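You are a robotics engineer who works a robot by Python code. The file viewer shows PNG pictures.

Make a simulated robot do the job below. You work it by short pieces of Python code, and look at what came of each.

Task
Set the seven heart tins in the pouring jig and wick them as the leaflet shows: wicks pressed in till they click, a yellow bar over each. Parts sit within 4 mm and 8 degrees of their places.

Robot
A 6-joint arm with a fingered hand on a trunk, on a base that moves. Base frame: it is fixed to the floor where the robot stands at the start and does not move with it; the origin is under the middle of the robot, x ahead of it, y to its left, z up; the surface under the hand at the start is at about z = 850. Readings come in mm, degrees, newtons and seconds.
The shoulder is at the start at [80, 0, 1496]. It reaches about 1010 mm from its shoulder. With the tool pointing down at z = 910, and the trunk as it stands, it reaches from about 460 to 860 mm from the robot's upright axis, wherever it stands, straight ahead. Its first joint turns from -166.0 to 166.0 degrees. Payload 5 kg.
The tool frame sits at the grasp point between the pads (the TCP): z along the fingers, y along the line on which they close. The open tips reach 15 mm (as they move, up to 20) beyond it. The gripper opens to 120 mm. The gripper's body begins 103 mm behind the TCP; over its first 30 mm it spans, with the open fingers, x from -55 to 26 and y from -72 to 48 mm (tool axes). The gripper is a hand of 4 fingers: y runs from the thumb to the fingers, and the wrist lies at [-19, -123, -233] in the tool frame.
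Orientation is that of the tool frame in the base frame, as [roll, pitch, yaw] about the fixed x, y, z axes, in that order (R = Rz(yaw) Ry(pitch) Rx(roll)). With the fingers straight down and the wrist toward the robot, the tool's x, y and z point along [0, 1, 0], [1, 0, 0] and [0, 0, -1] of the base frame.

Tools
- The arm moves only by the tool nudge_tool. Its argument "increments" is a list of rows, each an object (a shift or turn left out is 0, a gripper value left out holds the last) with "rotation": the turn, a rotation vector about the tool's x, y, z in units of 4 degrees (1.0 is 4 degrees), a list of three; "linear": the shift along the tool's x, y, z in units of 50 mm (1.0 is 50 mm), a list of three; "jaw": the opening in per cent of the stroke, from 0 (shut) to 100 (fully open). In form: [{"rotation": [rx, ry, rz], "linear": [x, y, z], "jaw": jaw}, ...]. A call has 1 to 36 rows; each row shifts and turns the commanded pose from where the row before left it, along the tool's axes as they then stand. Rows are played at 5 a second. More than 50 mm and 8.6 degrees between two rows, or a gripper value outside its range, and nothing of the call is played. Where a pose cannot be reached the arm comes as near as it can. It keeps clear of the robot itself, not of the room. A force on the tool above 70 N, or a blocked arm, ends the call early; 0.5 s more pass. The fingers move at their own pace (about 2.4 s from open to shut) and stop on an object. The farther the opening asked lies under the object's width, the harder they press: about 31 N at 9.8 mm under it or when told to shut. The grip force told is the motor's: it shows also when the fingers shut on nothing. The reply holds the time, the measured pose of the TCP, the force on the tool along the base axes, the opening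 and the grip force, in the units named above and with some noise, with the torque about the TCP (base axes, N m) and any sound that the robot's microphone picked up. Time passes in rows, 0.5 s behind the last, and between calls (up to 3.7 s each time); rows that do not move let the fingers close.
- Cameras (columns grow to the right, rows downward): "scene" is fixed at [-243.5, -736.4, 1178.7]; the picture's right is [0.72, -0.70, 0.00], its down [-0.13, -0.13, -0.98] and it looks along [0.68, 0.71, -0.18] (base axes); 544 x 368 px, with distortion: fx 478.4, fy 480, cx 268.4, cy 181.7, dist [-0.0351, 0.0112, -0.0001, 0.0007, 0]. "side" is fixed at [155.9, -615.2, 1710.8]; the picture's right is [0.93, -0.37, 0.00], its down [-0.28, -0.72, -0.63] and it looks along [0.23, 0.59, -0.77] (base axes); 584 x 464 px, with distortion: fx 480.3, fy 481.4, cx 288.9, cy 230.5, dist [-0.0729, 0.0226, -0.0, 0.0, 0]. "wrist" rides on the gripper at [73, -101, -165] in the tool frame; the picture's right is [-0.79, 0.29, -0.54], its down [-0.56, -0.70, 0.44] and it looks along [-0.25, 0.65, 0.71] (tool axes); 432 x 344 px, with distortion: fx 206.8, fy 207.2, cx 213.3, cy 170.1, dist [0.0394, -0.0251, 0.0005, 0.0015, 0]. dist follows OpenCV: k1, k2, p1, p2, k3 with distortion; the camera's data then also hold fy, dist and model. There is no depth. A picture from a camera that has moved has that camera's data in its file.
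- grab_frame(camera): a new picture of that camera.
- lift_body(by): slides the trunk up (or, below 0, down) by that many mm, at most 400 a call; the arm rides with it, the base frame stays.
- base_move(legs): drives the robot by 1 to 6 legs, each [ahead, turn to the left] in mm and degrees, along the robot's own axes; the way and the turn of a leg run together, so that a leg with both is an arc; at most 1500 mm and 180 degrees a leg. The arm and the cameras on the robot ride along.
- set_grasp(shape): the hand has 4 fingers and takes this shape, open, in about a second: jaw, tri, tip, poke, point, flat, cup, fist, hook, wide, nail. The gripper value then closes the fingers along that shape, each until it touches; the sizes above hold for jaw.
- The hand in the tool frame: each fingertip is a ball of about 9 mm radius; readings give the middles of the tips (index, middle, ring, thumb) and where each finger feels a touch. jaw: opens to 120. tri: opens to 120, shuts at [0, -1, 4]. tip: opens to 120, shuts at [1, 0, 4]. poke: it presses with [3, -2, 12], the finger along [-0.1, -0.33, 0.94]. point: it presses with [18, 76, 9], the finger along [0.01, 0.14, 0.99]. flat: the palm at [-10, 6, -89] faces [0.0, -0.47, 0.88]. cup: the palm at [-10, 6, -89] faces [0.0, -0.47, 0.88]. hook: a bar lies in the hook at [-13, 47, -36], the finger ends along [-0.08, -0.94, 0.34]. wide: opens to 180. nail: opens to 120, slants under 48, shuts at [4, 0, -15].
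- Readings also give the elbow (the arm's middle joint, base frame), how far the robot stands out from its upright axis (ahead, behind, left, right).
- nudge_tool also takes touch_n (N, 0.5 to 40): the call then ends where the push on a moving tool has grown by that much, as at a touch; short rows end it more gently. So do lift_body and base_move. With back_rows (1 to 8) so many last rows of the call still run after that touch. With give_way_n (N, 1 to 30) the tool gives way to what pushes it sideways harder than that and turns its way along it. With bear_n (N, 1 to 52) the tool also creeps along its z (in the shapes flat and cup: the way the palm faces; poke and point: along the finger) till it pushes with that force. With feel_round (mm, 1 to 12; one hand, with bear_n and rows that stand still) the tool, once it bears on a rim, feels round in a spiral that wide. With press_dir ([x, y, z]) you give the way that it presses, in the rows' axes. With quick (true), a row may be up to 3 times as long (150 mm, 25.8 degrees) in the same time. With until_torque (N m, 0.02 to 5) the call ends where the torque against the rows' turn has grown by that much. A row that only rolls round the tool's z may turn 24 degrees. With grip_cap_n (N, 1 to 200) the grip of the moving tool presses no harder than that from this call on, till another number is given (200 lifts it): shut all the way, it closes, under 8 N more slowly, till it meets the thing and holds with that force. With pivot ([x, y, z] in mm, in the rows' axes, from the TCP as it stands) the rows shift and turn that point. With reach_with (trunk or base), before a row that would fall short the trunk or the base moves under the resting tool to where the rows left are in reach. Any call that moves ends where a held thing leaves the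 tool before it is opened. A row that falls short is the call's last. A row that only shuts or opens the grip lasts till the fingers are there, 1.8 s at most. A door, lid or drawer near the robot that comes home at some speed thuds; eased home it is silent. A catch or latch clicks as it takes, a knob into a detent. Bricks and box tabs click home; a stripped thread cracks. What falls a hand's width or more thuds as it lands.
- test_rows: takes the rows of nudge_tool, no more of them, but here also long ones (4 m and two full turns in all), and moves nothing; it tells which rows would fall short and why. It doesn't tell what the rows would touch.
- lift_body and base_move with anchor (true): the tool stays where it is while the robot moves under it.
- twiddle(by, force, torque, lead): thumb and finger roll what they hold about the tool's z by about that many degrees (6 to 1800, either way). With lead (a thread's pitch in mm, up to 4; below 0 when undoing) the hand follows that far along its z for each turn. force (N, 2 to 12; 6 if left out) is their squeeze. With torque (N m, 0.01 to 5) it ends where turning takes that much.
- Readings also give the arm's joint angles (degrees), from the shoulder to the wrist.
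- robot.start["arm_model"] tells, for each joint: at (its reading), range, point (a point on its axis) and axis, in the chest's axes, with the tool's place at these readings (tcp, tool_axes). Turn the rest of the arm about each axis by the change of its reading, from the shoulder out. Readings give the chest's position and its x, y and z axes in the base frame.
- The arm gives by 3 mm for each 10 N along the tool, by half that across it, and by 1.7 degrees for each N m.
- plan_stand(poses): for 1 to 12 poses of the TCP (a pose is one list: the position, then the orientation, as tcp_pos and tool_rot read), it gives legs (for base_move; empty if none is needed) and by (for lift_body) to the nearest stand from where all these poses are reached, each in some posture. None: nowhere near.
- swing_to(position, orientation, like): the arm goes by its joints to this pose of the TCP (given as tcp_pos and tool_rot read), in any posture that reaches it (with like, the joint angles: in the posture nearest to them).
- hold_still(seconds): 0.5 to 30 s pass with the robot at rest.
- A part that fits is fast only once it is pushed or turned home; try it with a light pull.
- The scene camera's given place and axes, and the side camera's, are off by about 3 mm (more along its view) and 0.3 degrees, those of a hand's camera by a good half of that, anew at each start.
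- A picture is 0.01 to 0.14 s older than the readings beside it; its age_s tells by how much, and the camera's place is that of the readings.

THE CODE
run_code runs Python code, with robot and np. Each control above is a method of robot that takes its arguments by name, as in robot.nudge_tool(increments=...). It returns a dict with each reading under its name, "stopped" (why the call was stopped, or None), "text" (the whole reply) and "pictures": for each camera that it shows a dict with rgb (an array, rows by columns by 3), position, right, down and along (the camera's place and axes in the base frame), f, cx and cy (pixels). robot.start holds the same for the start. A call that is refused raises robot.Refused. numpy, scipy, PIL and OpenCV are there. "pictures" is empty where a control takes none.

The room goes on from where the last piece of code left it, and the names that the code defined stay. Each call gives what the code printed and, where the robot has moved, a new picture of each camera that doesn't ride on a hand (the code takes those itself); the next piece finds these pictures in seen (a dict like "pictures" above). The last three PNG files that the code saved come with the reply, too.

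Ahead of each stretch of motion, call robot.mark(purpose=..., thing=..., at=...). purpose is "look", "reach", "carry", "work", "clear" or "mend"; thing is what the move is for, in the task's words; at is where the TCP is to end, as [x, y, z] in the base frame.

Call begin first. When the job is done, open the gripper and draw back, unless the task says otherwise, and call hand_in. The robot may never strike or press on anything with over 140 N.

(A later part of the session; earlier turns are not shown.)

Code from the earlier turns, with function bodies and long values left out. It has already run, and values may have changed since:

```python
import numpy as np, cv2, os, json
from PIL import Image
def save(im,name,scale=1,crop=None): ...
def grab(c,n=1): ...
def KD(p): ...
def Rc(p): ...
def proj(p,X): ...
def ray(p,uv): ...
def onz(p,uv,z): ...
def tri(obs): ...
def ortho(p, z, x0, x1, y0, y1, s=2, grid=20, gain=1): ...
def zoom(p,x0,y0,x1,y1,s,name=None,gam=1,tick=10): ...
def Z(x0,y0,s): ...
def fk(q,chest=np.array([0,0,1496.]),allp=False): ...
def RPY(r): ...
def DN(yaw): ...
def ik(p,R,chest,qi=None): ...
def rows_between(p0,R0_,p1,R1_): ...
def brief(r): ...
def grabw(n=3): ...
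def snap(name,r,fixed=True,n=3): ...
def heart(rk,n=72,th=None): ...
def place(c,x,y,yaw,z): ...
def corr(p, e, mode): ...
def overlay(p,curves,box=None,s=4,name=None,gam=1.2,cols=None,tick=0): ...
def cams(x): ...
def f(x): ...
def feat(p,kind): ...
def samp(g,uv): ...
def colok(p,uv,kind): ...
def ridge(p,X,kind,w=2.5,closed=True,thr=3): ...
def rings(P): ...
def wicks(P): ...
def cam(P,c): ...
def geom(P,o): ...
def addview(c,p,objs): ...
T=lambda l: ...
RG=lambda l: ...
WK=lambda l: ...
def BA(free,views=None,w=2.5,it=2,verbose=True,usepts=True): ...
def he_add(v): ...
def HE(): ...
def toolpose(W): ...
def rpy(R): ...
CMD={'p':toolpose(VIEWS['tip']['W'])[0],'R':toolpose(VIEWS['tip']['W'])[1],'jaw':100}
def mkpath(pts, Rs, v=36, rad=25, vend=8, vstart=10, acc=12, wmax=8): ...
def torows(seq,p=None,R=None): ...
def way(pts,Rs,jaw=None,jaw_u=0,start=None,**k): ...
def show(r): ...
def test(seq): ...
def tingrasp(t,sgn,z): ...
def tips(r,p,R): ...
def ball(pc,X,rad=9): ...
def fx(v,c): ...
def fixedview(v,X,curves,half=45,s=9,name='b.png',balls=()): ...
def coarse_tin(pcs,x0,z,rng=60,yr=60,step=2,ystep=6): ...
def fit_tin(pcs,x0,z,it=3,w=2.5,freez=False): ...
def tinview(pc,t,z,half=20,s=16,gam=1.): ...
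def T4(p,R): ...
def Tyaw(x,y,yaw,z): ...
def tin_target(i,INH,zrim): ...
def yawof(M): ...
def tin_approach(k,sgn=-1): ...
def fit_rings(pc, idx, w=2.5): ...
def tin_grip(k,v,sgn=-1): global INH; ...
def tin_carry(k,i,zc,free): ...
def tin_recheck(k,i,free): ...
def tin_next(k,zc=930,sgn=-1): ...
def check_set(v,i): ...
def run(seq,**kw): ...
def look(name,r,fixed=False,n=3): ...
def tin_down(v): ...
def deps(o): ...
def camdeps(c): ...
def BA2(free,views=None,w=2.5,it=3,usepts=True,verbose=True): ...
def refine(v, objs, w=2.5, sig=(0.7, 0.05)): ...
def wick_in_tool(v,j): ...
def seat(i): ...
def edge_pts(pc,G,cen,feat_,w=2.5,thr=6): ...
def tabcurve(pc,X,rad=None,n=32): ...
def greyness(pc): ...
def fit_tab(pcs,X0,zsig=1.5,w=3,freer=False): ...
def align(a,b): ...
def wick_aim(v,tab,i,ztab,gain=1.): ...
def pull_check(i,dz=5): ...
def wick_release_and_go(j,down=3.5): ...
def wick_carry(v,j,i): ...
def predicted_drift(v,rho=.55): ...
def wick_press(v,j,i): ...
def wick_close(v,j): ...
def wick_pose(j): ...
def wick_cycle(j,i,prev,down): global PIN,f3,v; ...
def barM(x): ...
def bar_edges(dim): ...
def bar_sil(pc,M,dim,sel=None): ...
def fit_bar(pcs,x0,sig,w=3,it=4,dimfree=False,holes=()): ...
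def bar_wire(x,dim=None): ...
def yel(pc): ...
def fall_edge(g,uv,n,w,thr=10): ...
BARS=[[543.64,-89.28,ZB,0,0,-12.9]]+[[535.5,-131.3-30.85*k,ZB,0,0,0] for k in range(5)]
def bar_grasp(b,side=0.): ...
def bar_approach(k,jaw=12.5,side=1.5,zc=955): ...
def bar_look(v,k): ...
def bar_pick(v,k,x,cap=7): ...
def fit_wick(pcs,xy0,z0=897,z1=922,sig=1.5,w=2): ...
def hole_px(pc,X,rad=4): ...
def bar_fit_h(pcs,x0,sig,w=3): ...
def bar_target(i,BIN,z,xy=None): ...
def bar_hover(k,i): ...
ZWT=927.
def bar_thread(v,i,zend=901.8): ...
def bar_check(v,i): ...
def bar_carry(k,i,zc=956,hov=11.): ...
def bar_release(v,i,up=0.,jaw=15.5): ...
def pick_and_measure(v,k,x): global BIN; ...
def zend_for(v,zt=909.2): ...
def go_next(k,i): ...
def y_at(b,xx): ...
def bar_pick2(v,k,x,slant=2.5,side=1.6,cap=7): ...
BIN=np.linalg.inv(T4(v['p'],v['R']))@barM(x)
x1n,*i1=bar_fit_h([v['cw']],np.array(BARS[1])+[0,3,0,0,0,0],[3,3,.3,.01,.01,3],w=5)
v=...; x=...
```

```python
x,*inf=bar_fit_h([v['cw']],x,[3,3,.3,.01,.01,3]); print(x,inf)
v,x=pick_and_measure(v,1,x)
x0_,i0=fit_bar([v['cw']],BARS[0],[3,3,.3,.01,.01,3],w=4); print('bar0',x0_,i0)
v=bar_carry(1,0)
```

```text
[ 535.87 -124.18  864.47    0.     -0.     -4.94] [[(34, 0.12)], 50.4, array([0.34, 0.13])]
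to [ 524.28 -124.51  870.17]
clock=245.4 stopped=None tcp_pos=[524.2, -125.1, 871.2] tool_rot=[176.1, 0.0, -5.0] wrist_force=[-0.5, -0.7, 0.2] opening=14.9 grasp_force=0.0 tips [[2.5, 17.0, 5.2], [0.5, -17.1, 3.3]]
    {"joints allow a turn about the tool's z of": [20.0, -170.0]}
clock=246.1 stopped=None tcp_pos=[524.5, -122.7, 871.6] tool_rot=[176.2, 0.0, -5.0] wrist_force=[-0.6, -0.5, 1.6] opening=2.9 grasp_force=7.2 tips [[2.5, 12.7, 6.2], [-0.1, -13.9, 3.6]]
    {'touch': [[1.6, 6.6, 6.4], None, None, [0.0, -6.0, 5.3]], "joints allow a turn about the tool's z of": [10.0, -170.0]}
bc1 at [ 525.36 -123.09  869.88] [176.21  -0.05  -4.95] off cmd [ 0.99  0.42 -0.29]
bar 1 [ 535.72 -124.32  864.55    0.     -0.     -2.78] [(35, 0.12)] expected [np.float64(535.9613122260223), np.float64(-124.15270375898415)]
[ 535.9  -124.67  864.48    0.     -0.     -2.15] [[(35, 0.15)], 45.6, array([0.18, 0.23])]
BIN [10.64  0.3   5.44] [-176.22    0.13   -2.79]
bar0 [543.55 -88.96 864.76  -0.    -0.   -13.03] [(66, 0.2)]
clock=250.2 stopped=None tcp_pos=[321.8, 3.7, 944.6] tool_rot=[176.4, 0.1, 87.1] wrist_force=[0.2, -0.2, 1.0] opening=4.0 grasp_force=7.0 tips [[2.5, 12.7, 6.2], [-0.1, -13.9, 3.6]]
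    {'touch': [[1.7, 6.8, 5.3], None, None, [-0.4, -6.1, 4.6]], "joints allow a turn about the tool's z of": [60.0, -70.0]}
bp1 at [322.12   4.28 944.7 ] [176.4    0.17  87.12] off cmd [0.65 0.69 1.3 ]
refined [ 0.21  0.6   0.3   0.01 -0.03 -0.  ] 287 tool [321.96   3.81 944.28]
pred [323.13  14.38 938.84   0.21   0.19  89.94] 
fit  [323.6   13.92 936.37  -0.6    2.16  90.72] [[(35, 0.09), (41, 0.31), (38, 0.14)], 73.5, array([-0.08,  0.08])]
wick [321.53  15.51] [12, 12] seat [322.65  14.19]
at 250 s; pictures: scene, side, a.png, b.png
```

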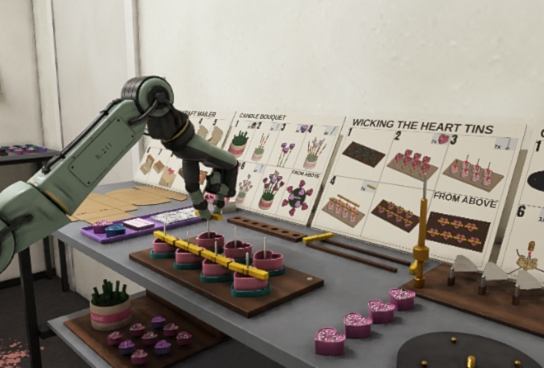

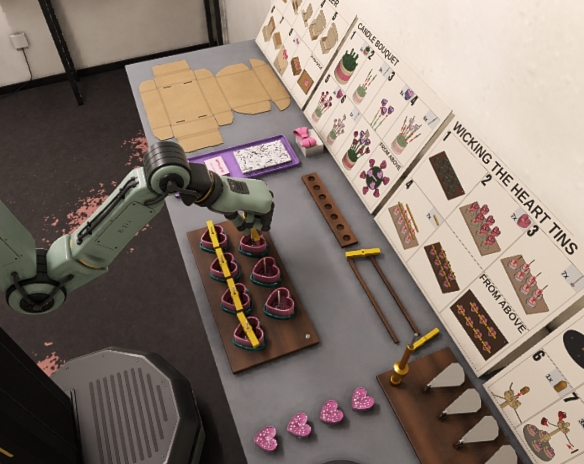

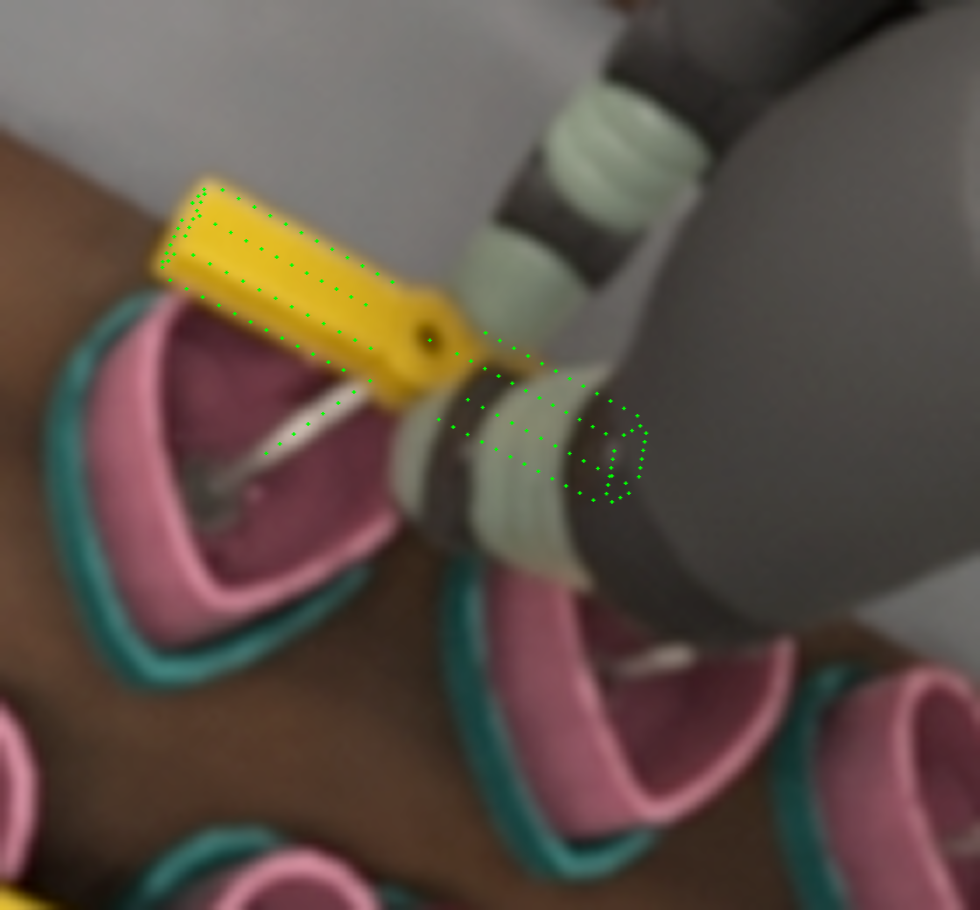

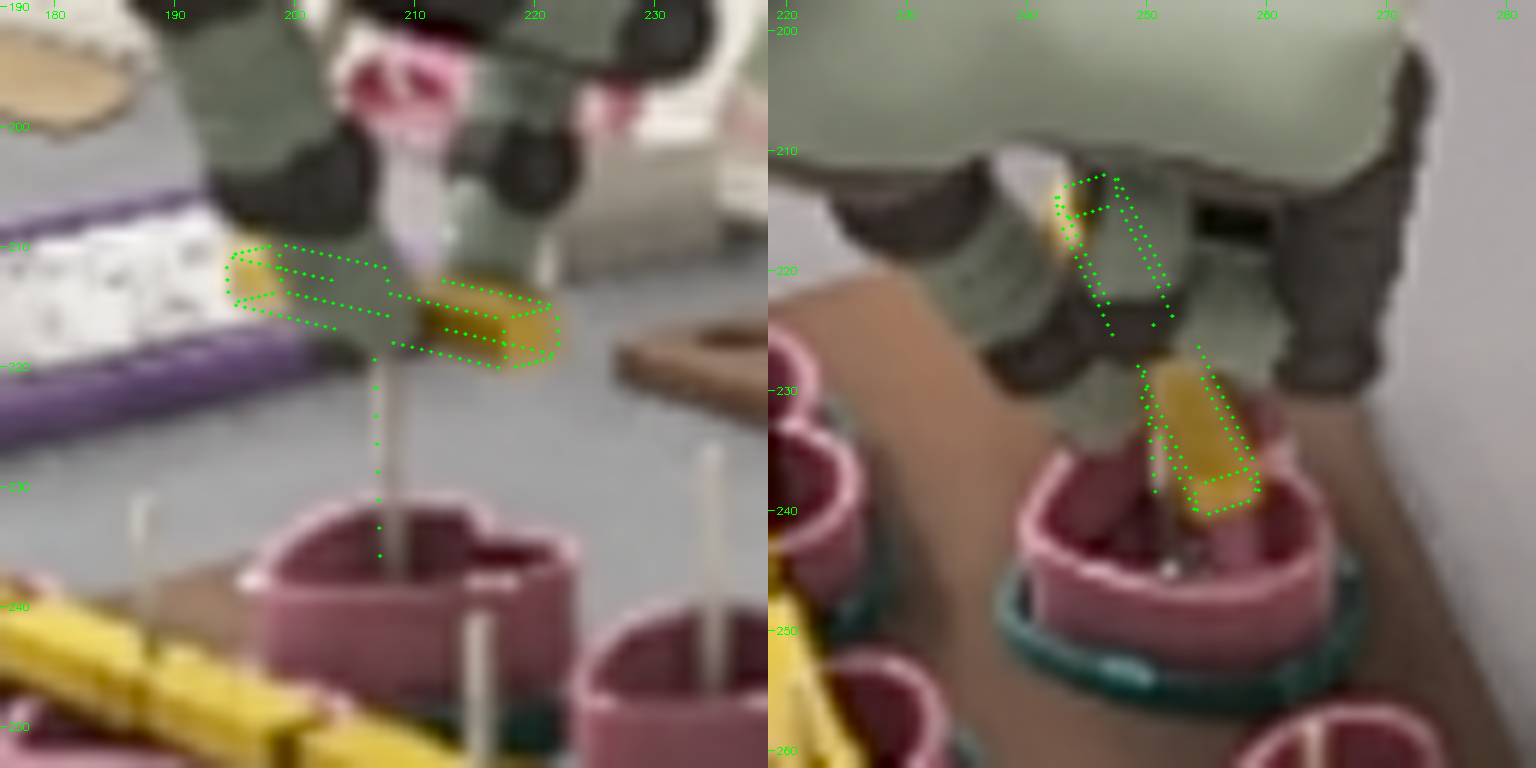

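```python
line=np.c_[np.tile(seat(0),(8,1)),np.linspace(893,ZWT,8)]
M=T4(v['p'],v['R'])@BIN; x0=np.r_[M[:3,3],rpy(M[:3,:3])]
xb,*inf=bar_fit_h([v['cw'],fx(v,'D')],x0,[2,2,1.,3,3,3],w=2.5); print(xb,inf)
overlay(v['cw'],[bar_wire(xb),line],(140,160,280,290),7,'a.png'); fixedview(v,xb[:3]-[0,0,15],[bar_wire(xb),line],half=32,s=12)
print(fit_wick([v['cw'],fx(v,'D')],seat(0),z0=897,z1=912))
```

```text
[322.74  14.51 937.45   0.88  -1.23  92.64] [[(35, 0.11), (38, 0.17)], 73.5, array([0.01, 0.14])]
(array([322.71,  14.77]), [12, 12])
at 250 s; pictures: a.png, b.png
```

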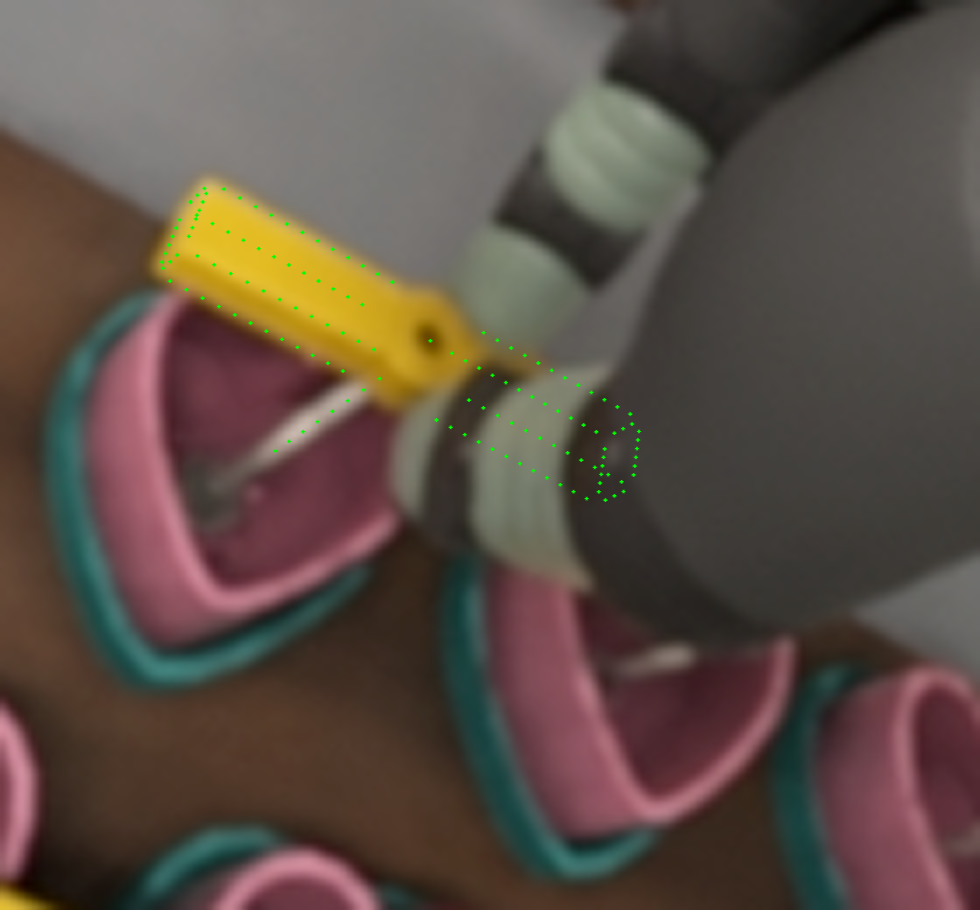

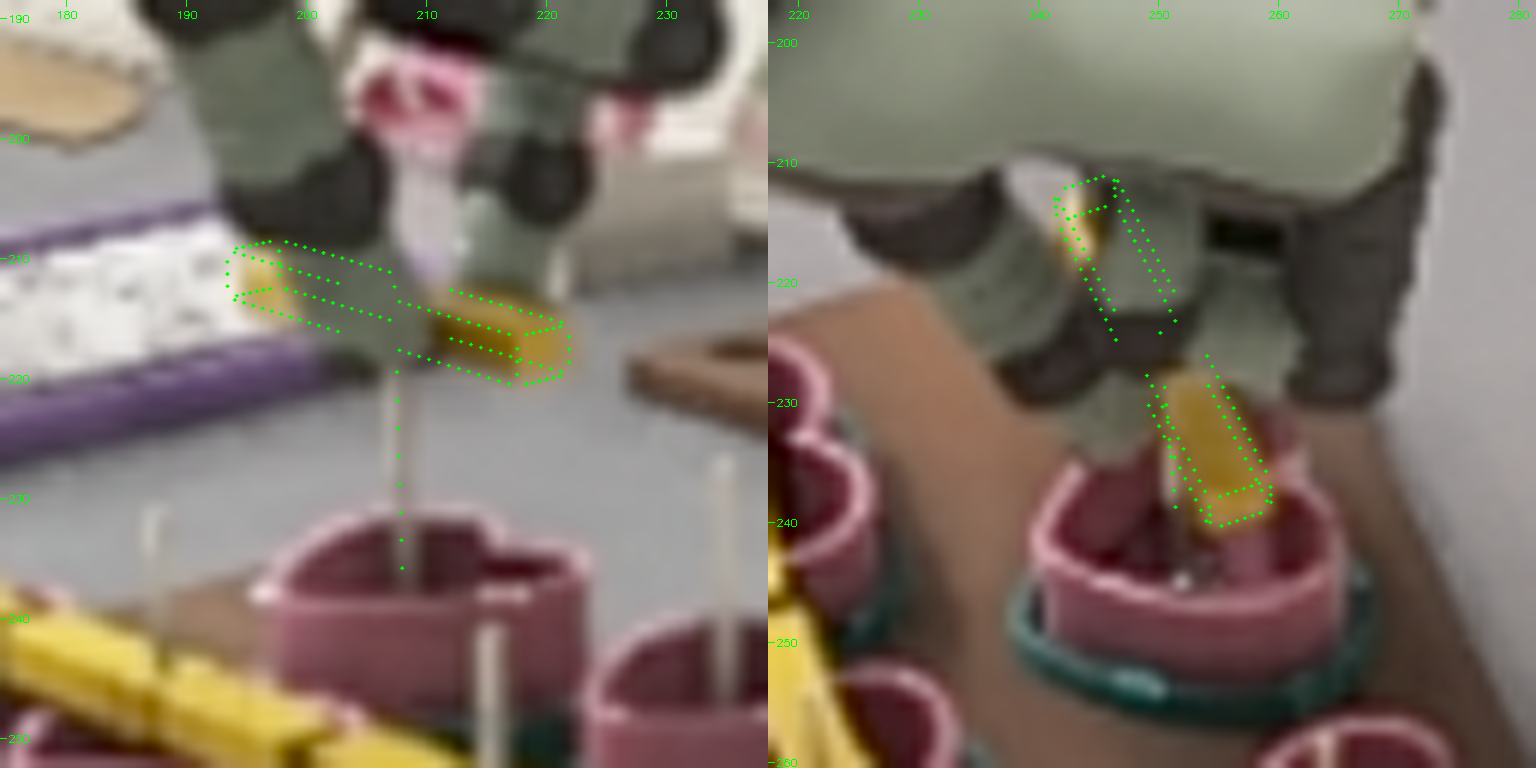

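```python
v['bar']=(v['bar']+xb)/2; v['wx']=seat(0)+[.2,0]
v=bar_thread(v,0,zend=zend_for(v))
print(v['p'],CMD['p'])
```

```text
corr [-0.25  0.05  0.  ] -1.68273116109647 34.551750073626636
clock=252.5 stopped=None tcp_pos=[322.9, 4.1, 909.1] tool_rot=[176.4, 0.1, 85.6] wrist_force=[0.2, 0.8, 0.2] opening=4.8 grasp_force=7.5 tips [[2.7, 11.7, 6.3], [-0.1, -13.9, 3.6]]
    {'touch': [[3.3, 5.8, 4.9], None, None, [0.9, -6.4, 4.1]], "joints allow a turn about the tool's z of": [70.0, -80.0]}
bd at [322.18   2.76 908.16] [176.56   0.14  85.67] off cmd [ 1.27 -0.92 -0.69]
refined [-0.22 -0.74 -0.83 -0.    0.01  0.05] 245 tool [322.1    3.54 908.96]
pred [323.57  13.92 901.59   0.27   0.42  90.18] 
fit  [323.81  14.07 901.95  -1.16   1.35  88.91] [(32, 0.15), (35, 0.19), (29, 0.17)]
[322.1    3.54 908.96] [320.91   3.68 908.85]
at 252 s; pictures: scene, side, a.png, b.png
```

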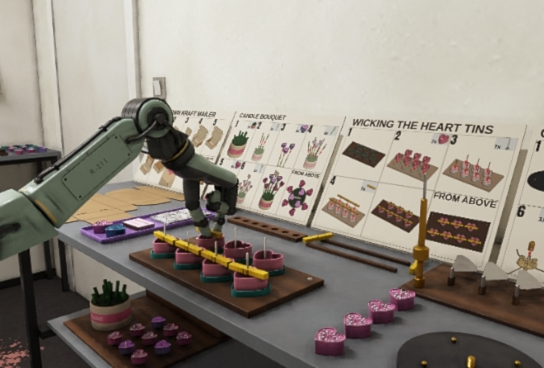

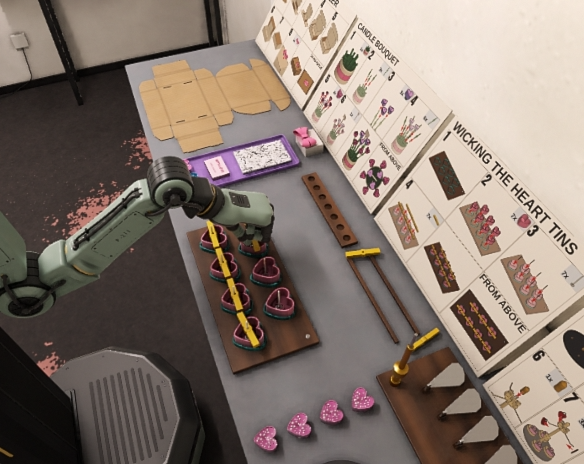

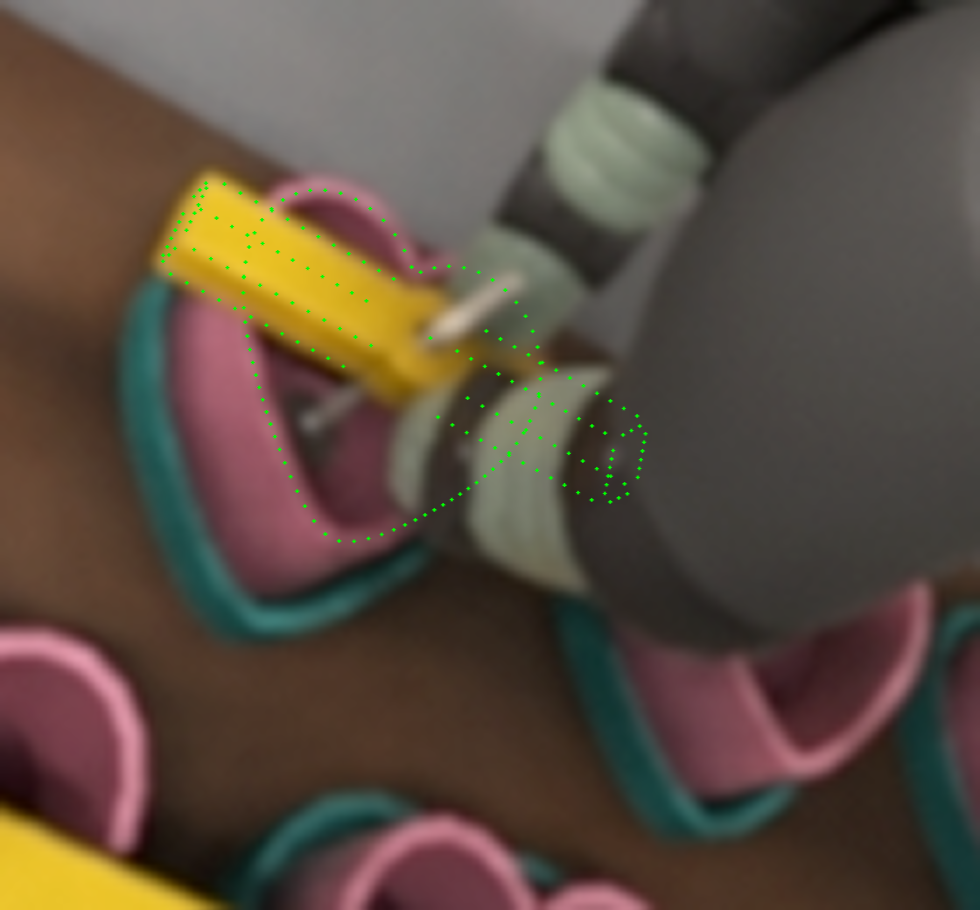

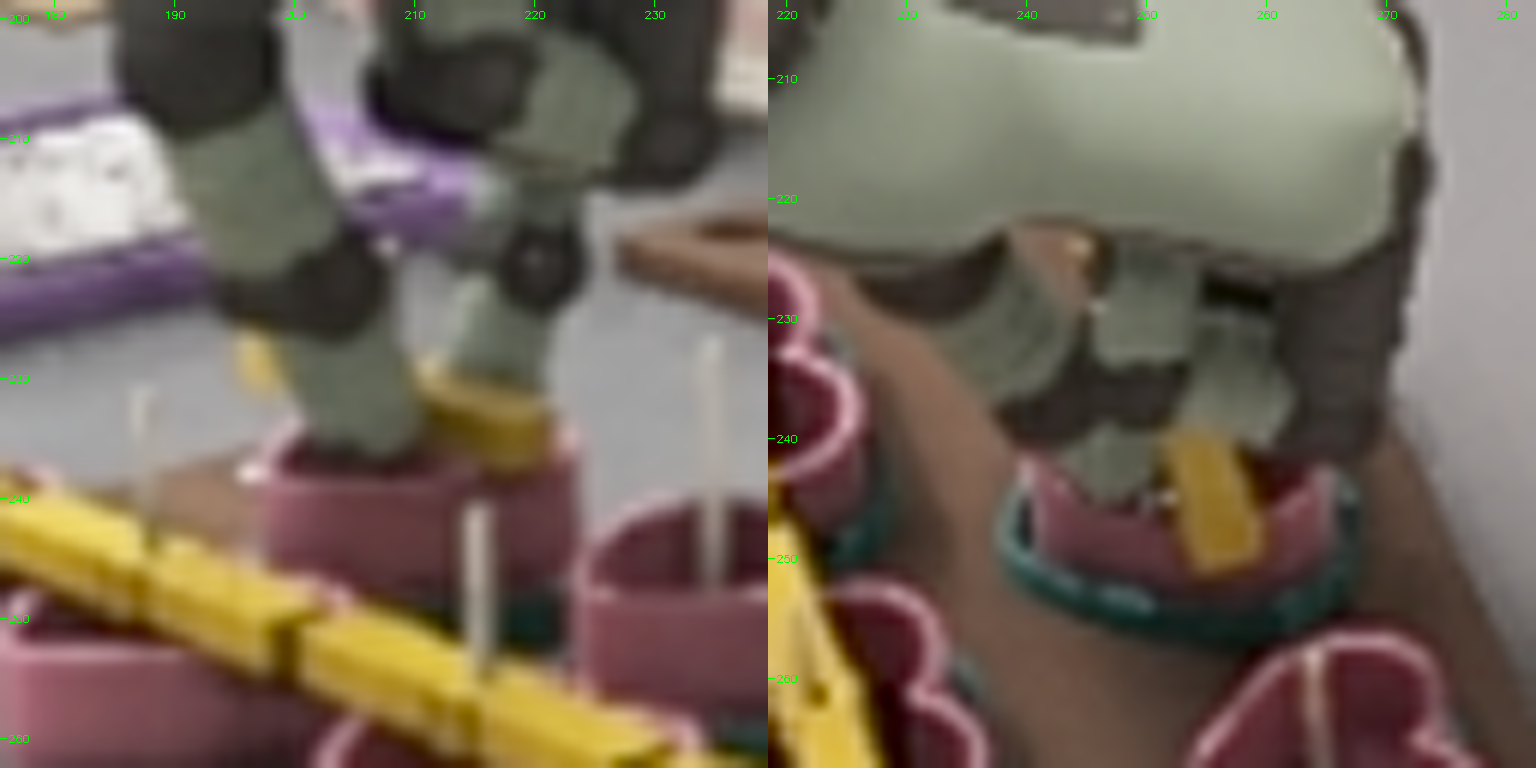

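```python
v=bar_release(v,0,up=0.)
BARS[0]=[544.0,-89.15,864.8,0,0,-13.05]
g,seq=bar_approach(0); print(g,robot.test_rows(increments=torows(seq))['text'])
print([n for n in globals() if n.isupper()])
ims=[]
for c in 'SD':
    pc=fx(v,c); u=proj(pc,np.array([535,-70,865.])); ims.append(zoom(pc,int(u[0]-40),int(u[1]-40),int(u[0]+40),int(u[1]+40),10,None,1.3,10))
Image.fromarray(np.hstack(ims)).save('c.png')
```

```text
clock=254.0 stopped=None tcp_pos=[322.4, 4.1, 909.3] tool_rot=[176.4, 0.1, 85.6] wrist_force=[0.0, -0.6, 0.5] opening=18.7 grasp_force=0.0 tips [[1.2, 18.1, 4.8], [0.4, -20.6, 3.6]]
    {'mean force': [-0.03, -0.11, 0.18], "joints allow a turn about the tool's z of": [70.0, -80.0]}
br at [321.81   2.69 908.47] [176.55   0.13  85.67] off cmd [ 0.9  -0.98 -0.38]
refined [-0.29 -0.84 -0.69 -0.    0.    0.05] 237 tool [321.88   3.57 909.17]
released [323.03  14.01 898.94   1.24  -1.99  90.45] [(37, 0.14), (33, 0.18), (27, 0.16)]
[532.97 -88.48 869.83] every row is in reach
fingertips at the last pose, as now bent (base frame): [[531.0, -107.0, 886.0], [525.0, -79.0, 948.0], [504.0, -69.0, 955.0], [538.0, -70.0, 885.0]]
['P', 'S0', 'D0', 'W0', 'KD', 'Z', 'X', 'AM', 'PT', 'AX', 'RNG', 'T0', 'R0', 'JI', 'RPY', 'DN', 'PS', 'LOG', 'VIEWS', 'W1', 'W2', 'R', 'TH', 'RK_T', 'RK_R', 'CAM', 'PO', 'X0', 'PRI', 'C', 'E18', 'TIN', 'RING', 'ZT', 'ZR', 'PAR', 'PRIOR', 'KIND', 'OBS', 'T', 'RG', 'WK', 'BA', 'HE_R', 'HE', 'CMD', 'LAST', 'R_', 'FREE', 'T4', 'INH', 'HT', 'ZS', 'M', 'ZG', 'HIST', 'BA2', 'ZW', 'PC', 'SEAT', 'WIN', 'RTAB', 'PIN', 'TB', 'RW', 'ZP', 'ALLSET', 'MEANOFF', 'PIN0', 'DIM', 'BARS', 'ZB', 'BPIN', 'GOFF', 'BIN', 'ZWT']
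at 254 s; pictures: scene, side, a.png, b.png, c.png
```

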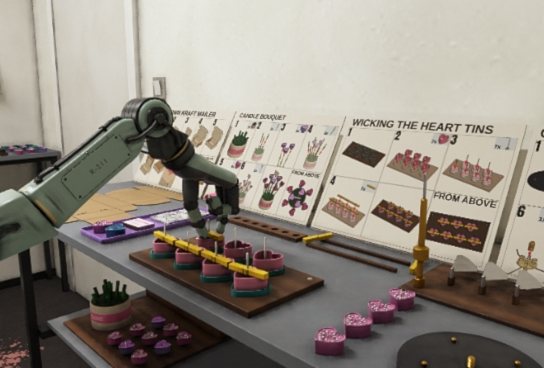

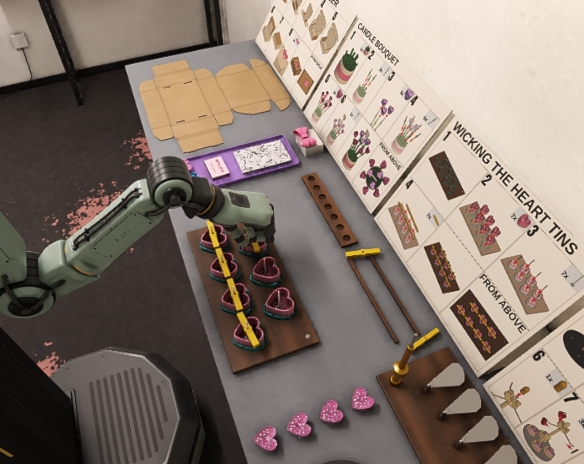

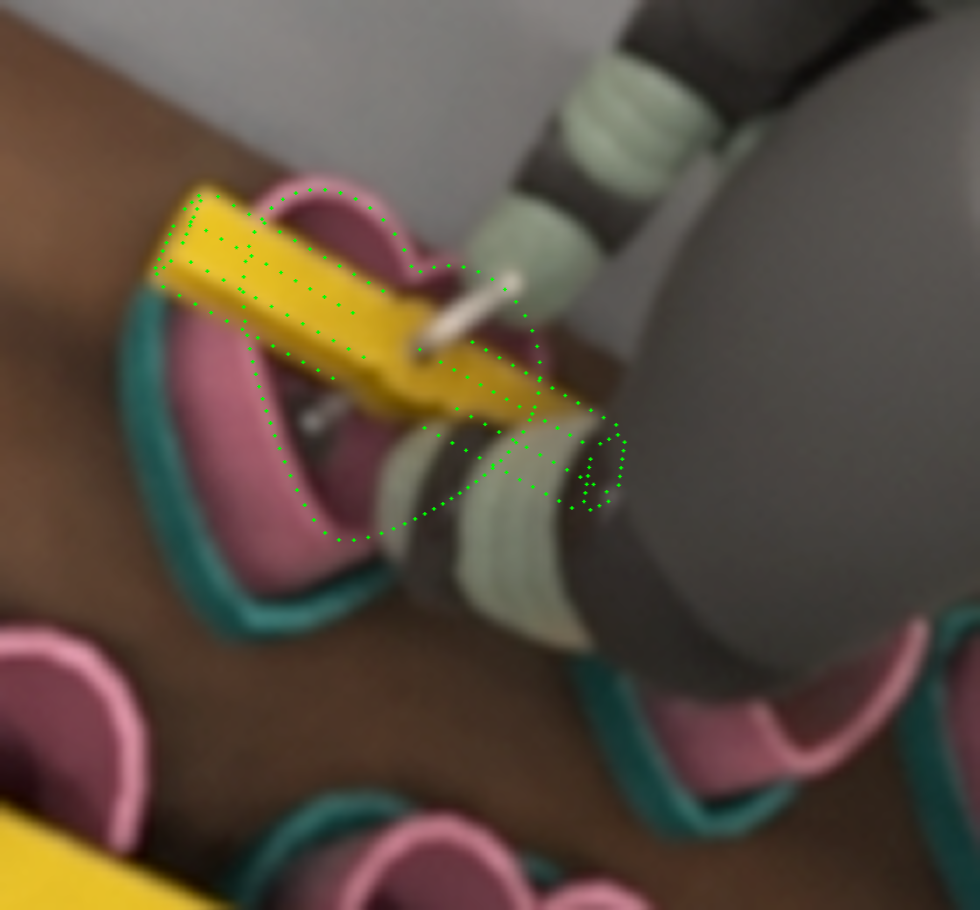

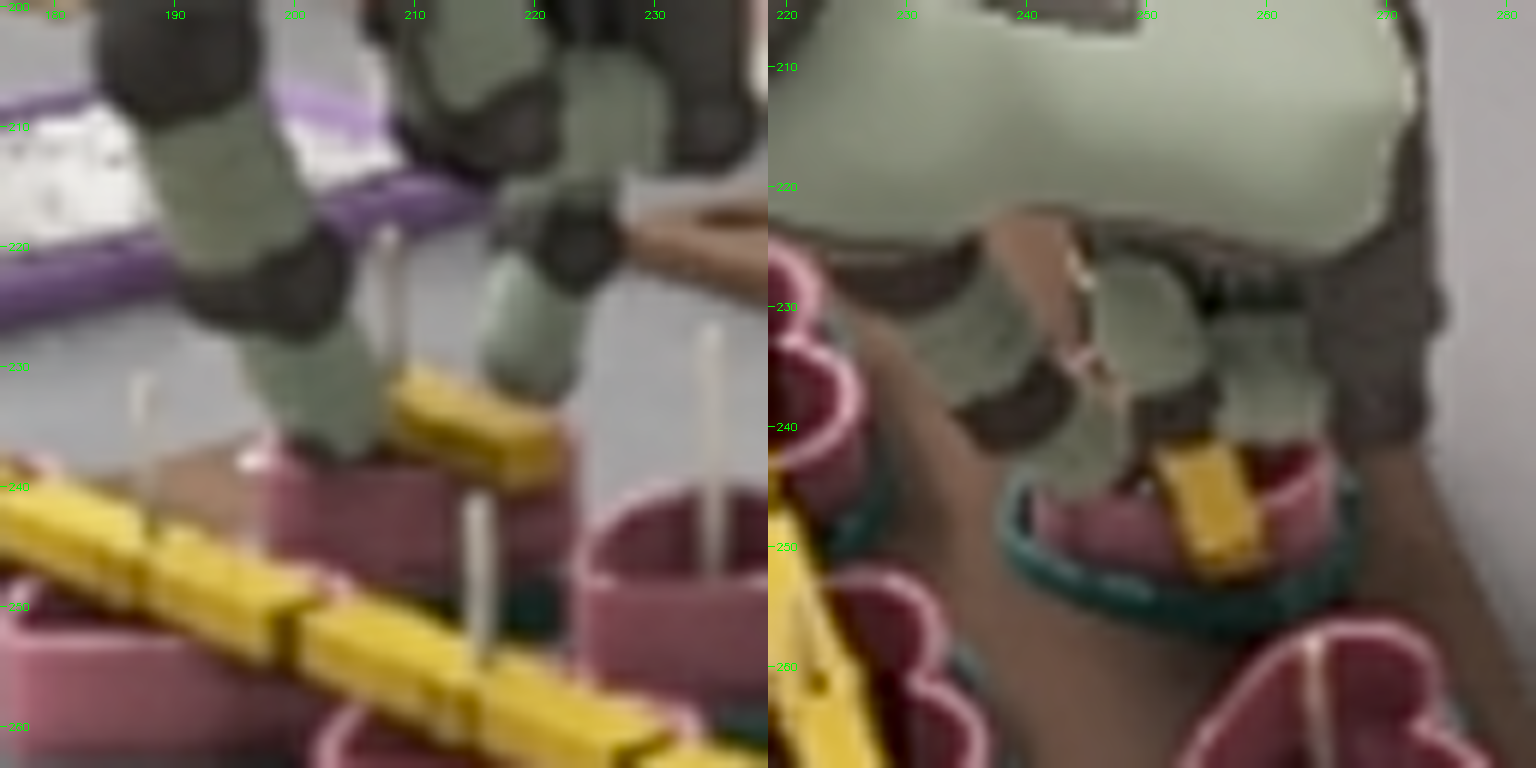

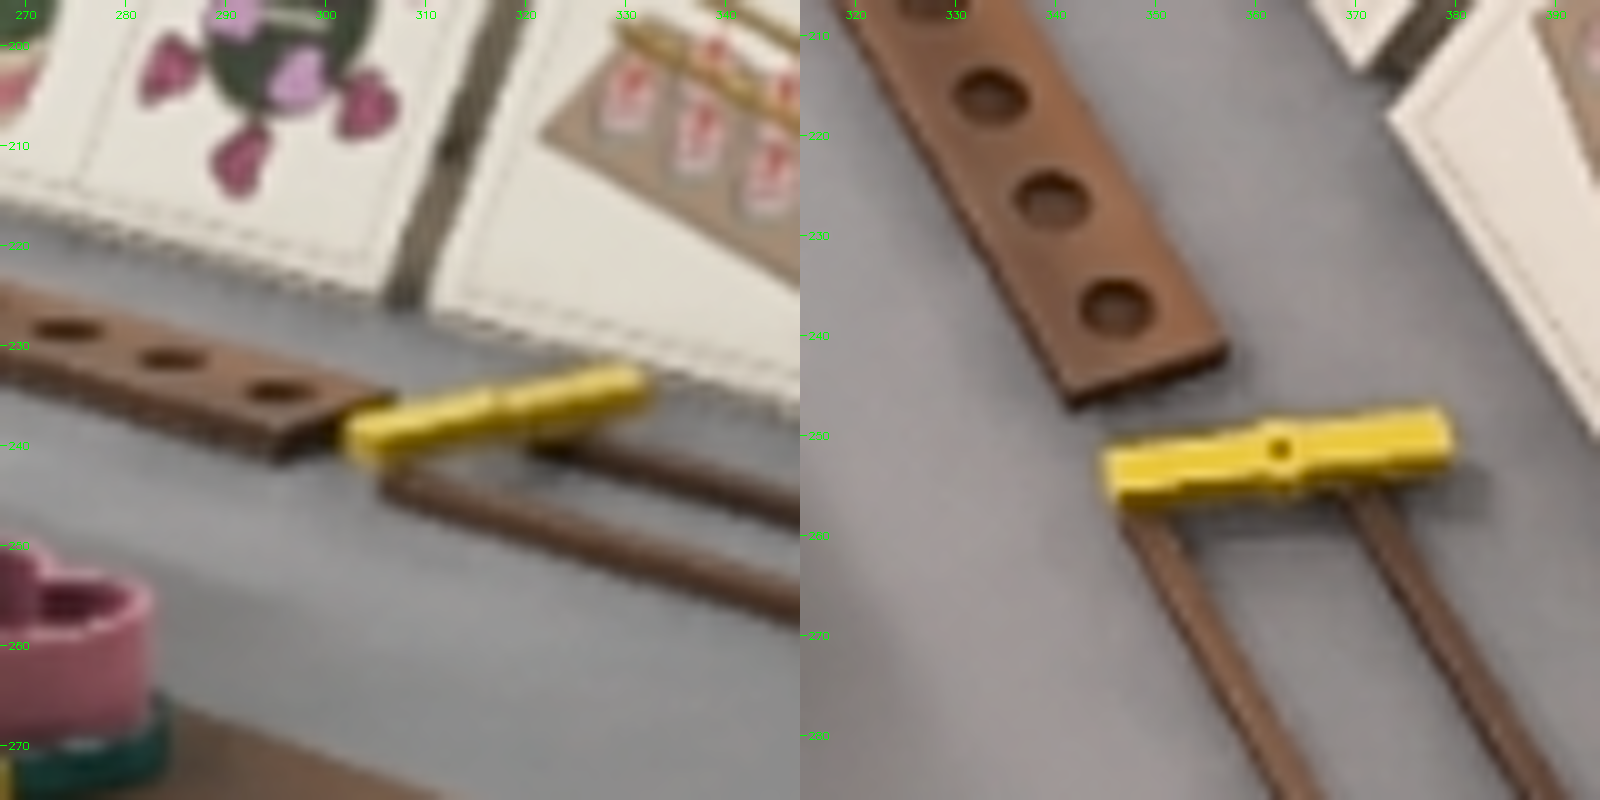

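```python
v,x=go_next(0,0)
```

```text
clock=258.1 stopped=None tcp_pos=[533.3, -89.8, 889.3] tool_rot=[176.4, 0.3, -13.1] wrist_force=[0.3, -1.1, -0.4] opening=16.0 grasp_force=0.1 tips [[1.7, 16.8, 5.3], [0.0, -17.0, 3.4]]
    {"joints allow a turn about the tool's z of": [0.0, -180.0]}
b0 at [534.98 -89.46 889.43] [176.32   0.21 -13.07] off cmd [ 2.02 -0.98  0.6 ]
placed bar 0 [323.93  13.39 897.95  -0.37  -0.25  88.82] [(66, 0.11), (43, 0.13)] tin (array([322.95,  13.95,  -0.24, 892.63]), 73, 0.06)
bar 0 [542.49 -88.68 864.81   0.    -0.   -13.37] [(33, 0.11)] expected [544.0, -89.15]
at 258 s; pictures: scene, side, c.png, a.png
```

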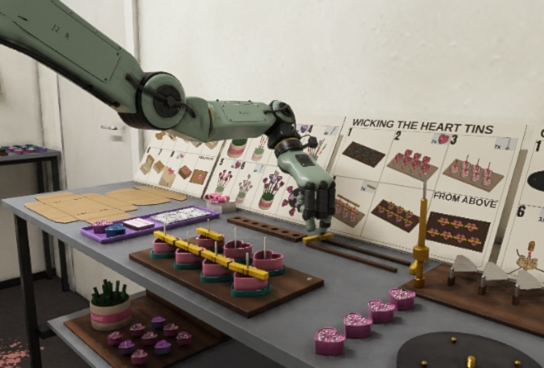

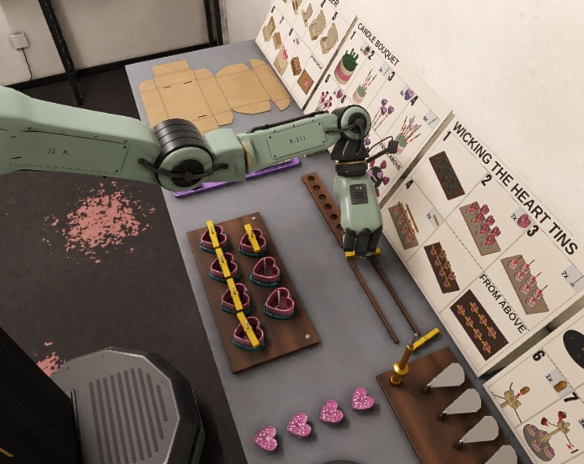

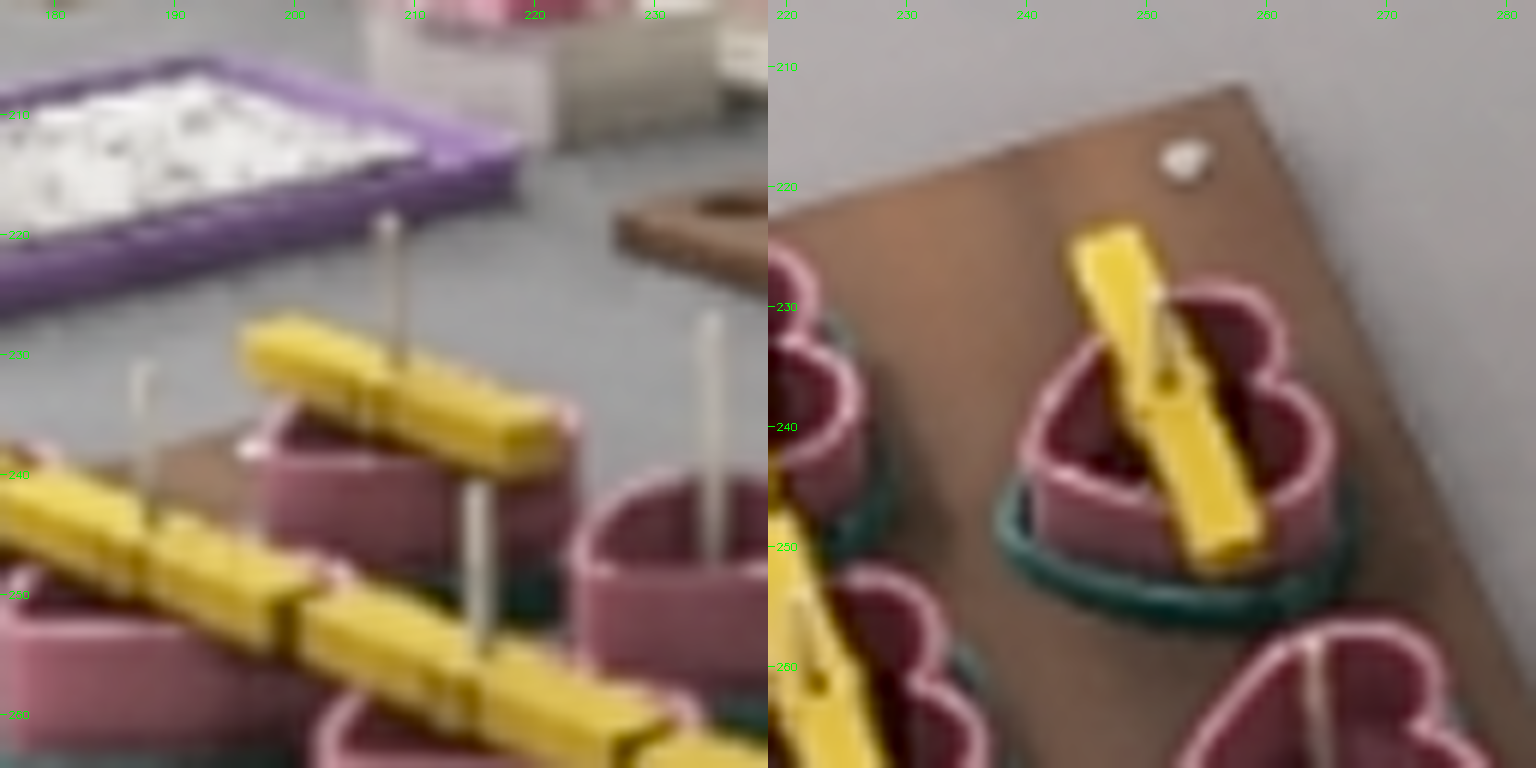

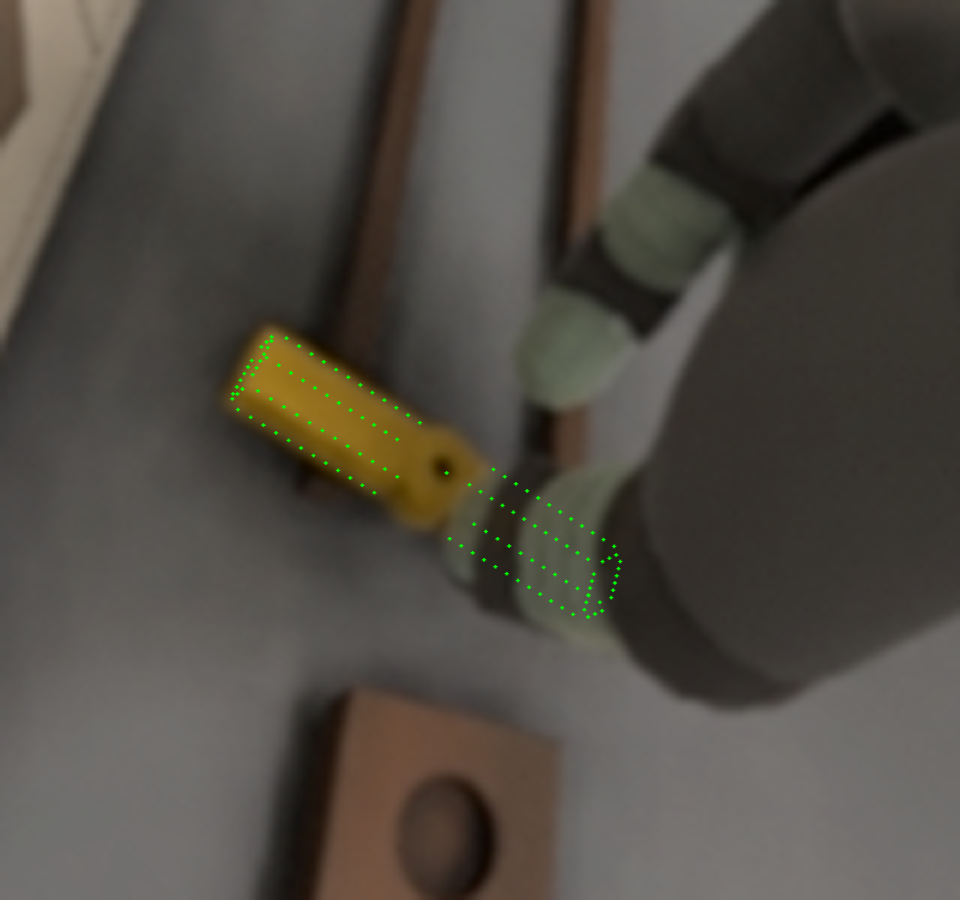

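```python
x,*inf=bar_fit_h([v['cw']],x,[3,3,.3,.01,.01,3]); print(x,inf)
x[5]=max(x[5],-13.0)
v,x=pick_and_measure(v,0,x)
v=bar_carry(0,1)
```

```text
[542.98 -89.06 864.78   0.     0.   -12.82] [[(33, 0.15)], 50.8, array([0.13, 0.16])]
to [530.78 -87.65 869.47]
clock=259.4 stopped=None tcp_pos=[532.4, -87.7, 870.5] tool_rot=[176.4, 0.2, -13.0] wrist_force=[0.2, -0.9, 1.0] opening=16.0 grasp_force=0.0 tips [[1.7, 16.8, 5.3], [0.0, -17.0, 3.4]]
    {"joints allow a turn about the tool's z of": [0.0, -180.0]}
clock=260.0 stopped=None tcp_pos=[533.6, -86.2, 871.3] tool_rot=[176.4, 0.2, -13.0] wrist_force=[0.2, -0.7, 1.1] opening=5.4 grasp_force=5.6 tips [[2.4, 14.9, 6.0], [-0.3, -13.5, 3.9]]
    {'touch': [[0.8, 7.6, 5.4], None, None, [-0.4, -3.9, 4.4]], "joints allow a turn about the tool's z of": [0.0, -180.0]}
bc0 at [533.42 -87.32 871.87] [176.4    0.21 -13.08] off cmd [ 2.42 -0.64  2.4 ]
bar 0 [541.32 -92.27 864.84  -0.     0.   -11.84] [(35, 0.16)] expected [544.0, -89.15]
[541.49 -92.54 864.81   0.     0.   -11.35] [[(35, 0.18)], 40.4, array([0.14, 0.14])]
BIN [9.07 2.81 7.22] [-176.41    0.32   -1.71]
clock=264.2 stopped=None tcp_pos=[320.5, -78.8, 945.2] tool_rot=[176.4, 0.1, 88.1] wrist_force=[0.0, -0.1, 0.4] opening=8.0 grasp_force=6.6 tips [[3.1, 14.2, 4.4], [0.3, -13.4, 2.5]]
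    {'touch': [[2.6, 6.7, 4.5], None, None, [1.2, -5.3, 3.9]], "joints allow a turn about the tool's z of": [70.0, -60.0]}
bp0 at [319.27 -78.57 945.26] [176.52   0.08  88.12] off cmd [-0.44 -0.9   0.2 ]
refined [ 0.38 -1.1  -0.57  0.04 -0.01 -0.04] 291 tool [319.84 -78.07 946.44]
pred [323.37 -69.12 939.39   0.1   -0.12  89.9 ] 
fit  [321.91 -67.86 940.41  -1.79   0.18  93.33] [[(37, 0.08), (40, 0.21), (27, 0.09)], 77.1, array([-0.03,  0.07])]
wick [323.58 -68.35] [12, 12] seat [323.24 -68.74]
at 264 s; pictures: scene, side, a.png, b.png
```

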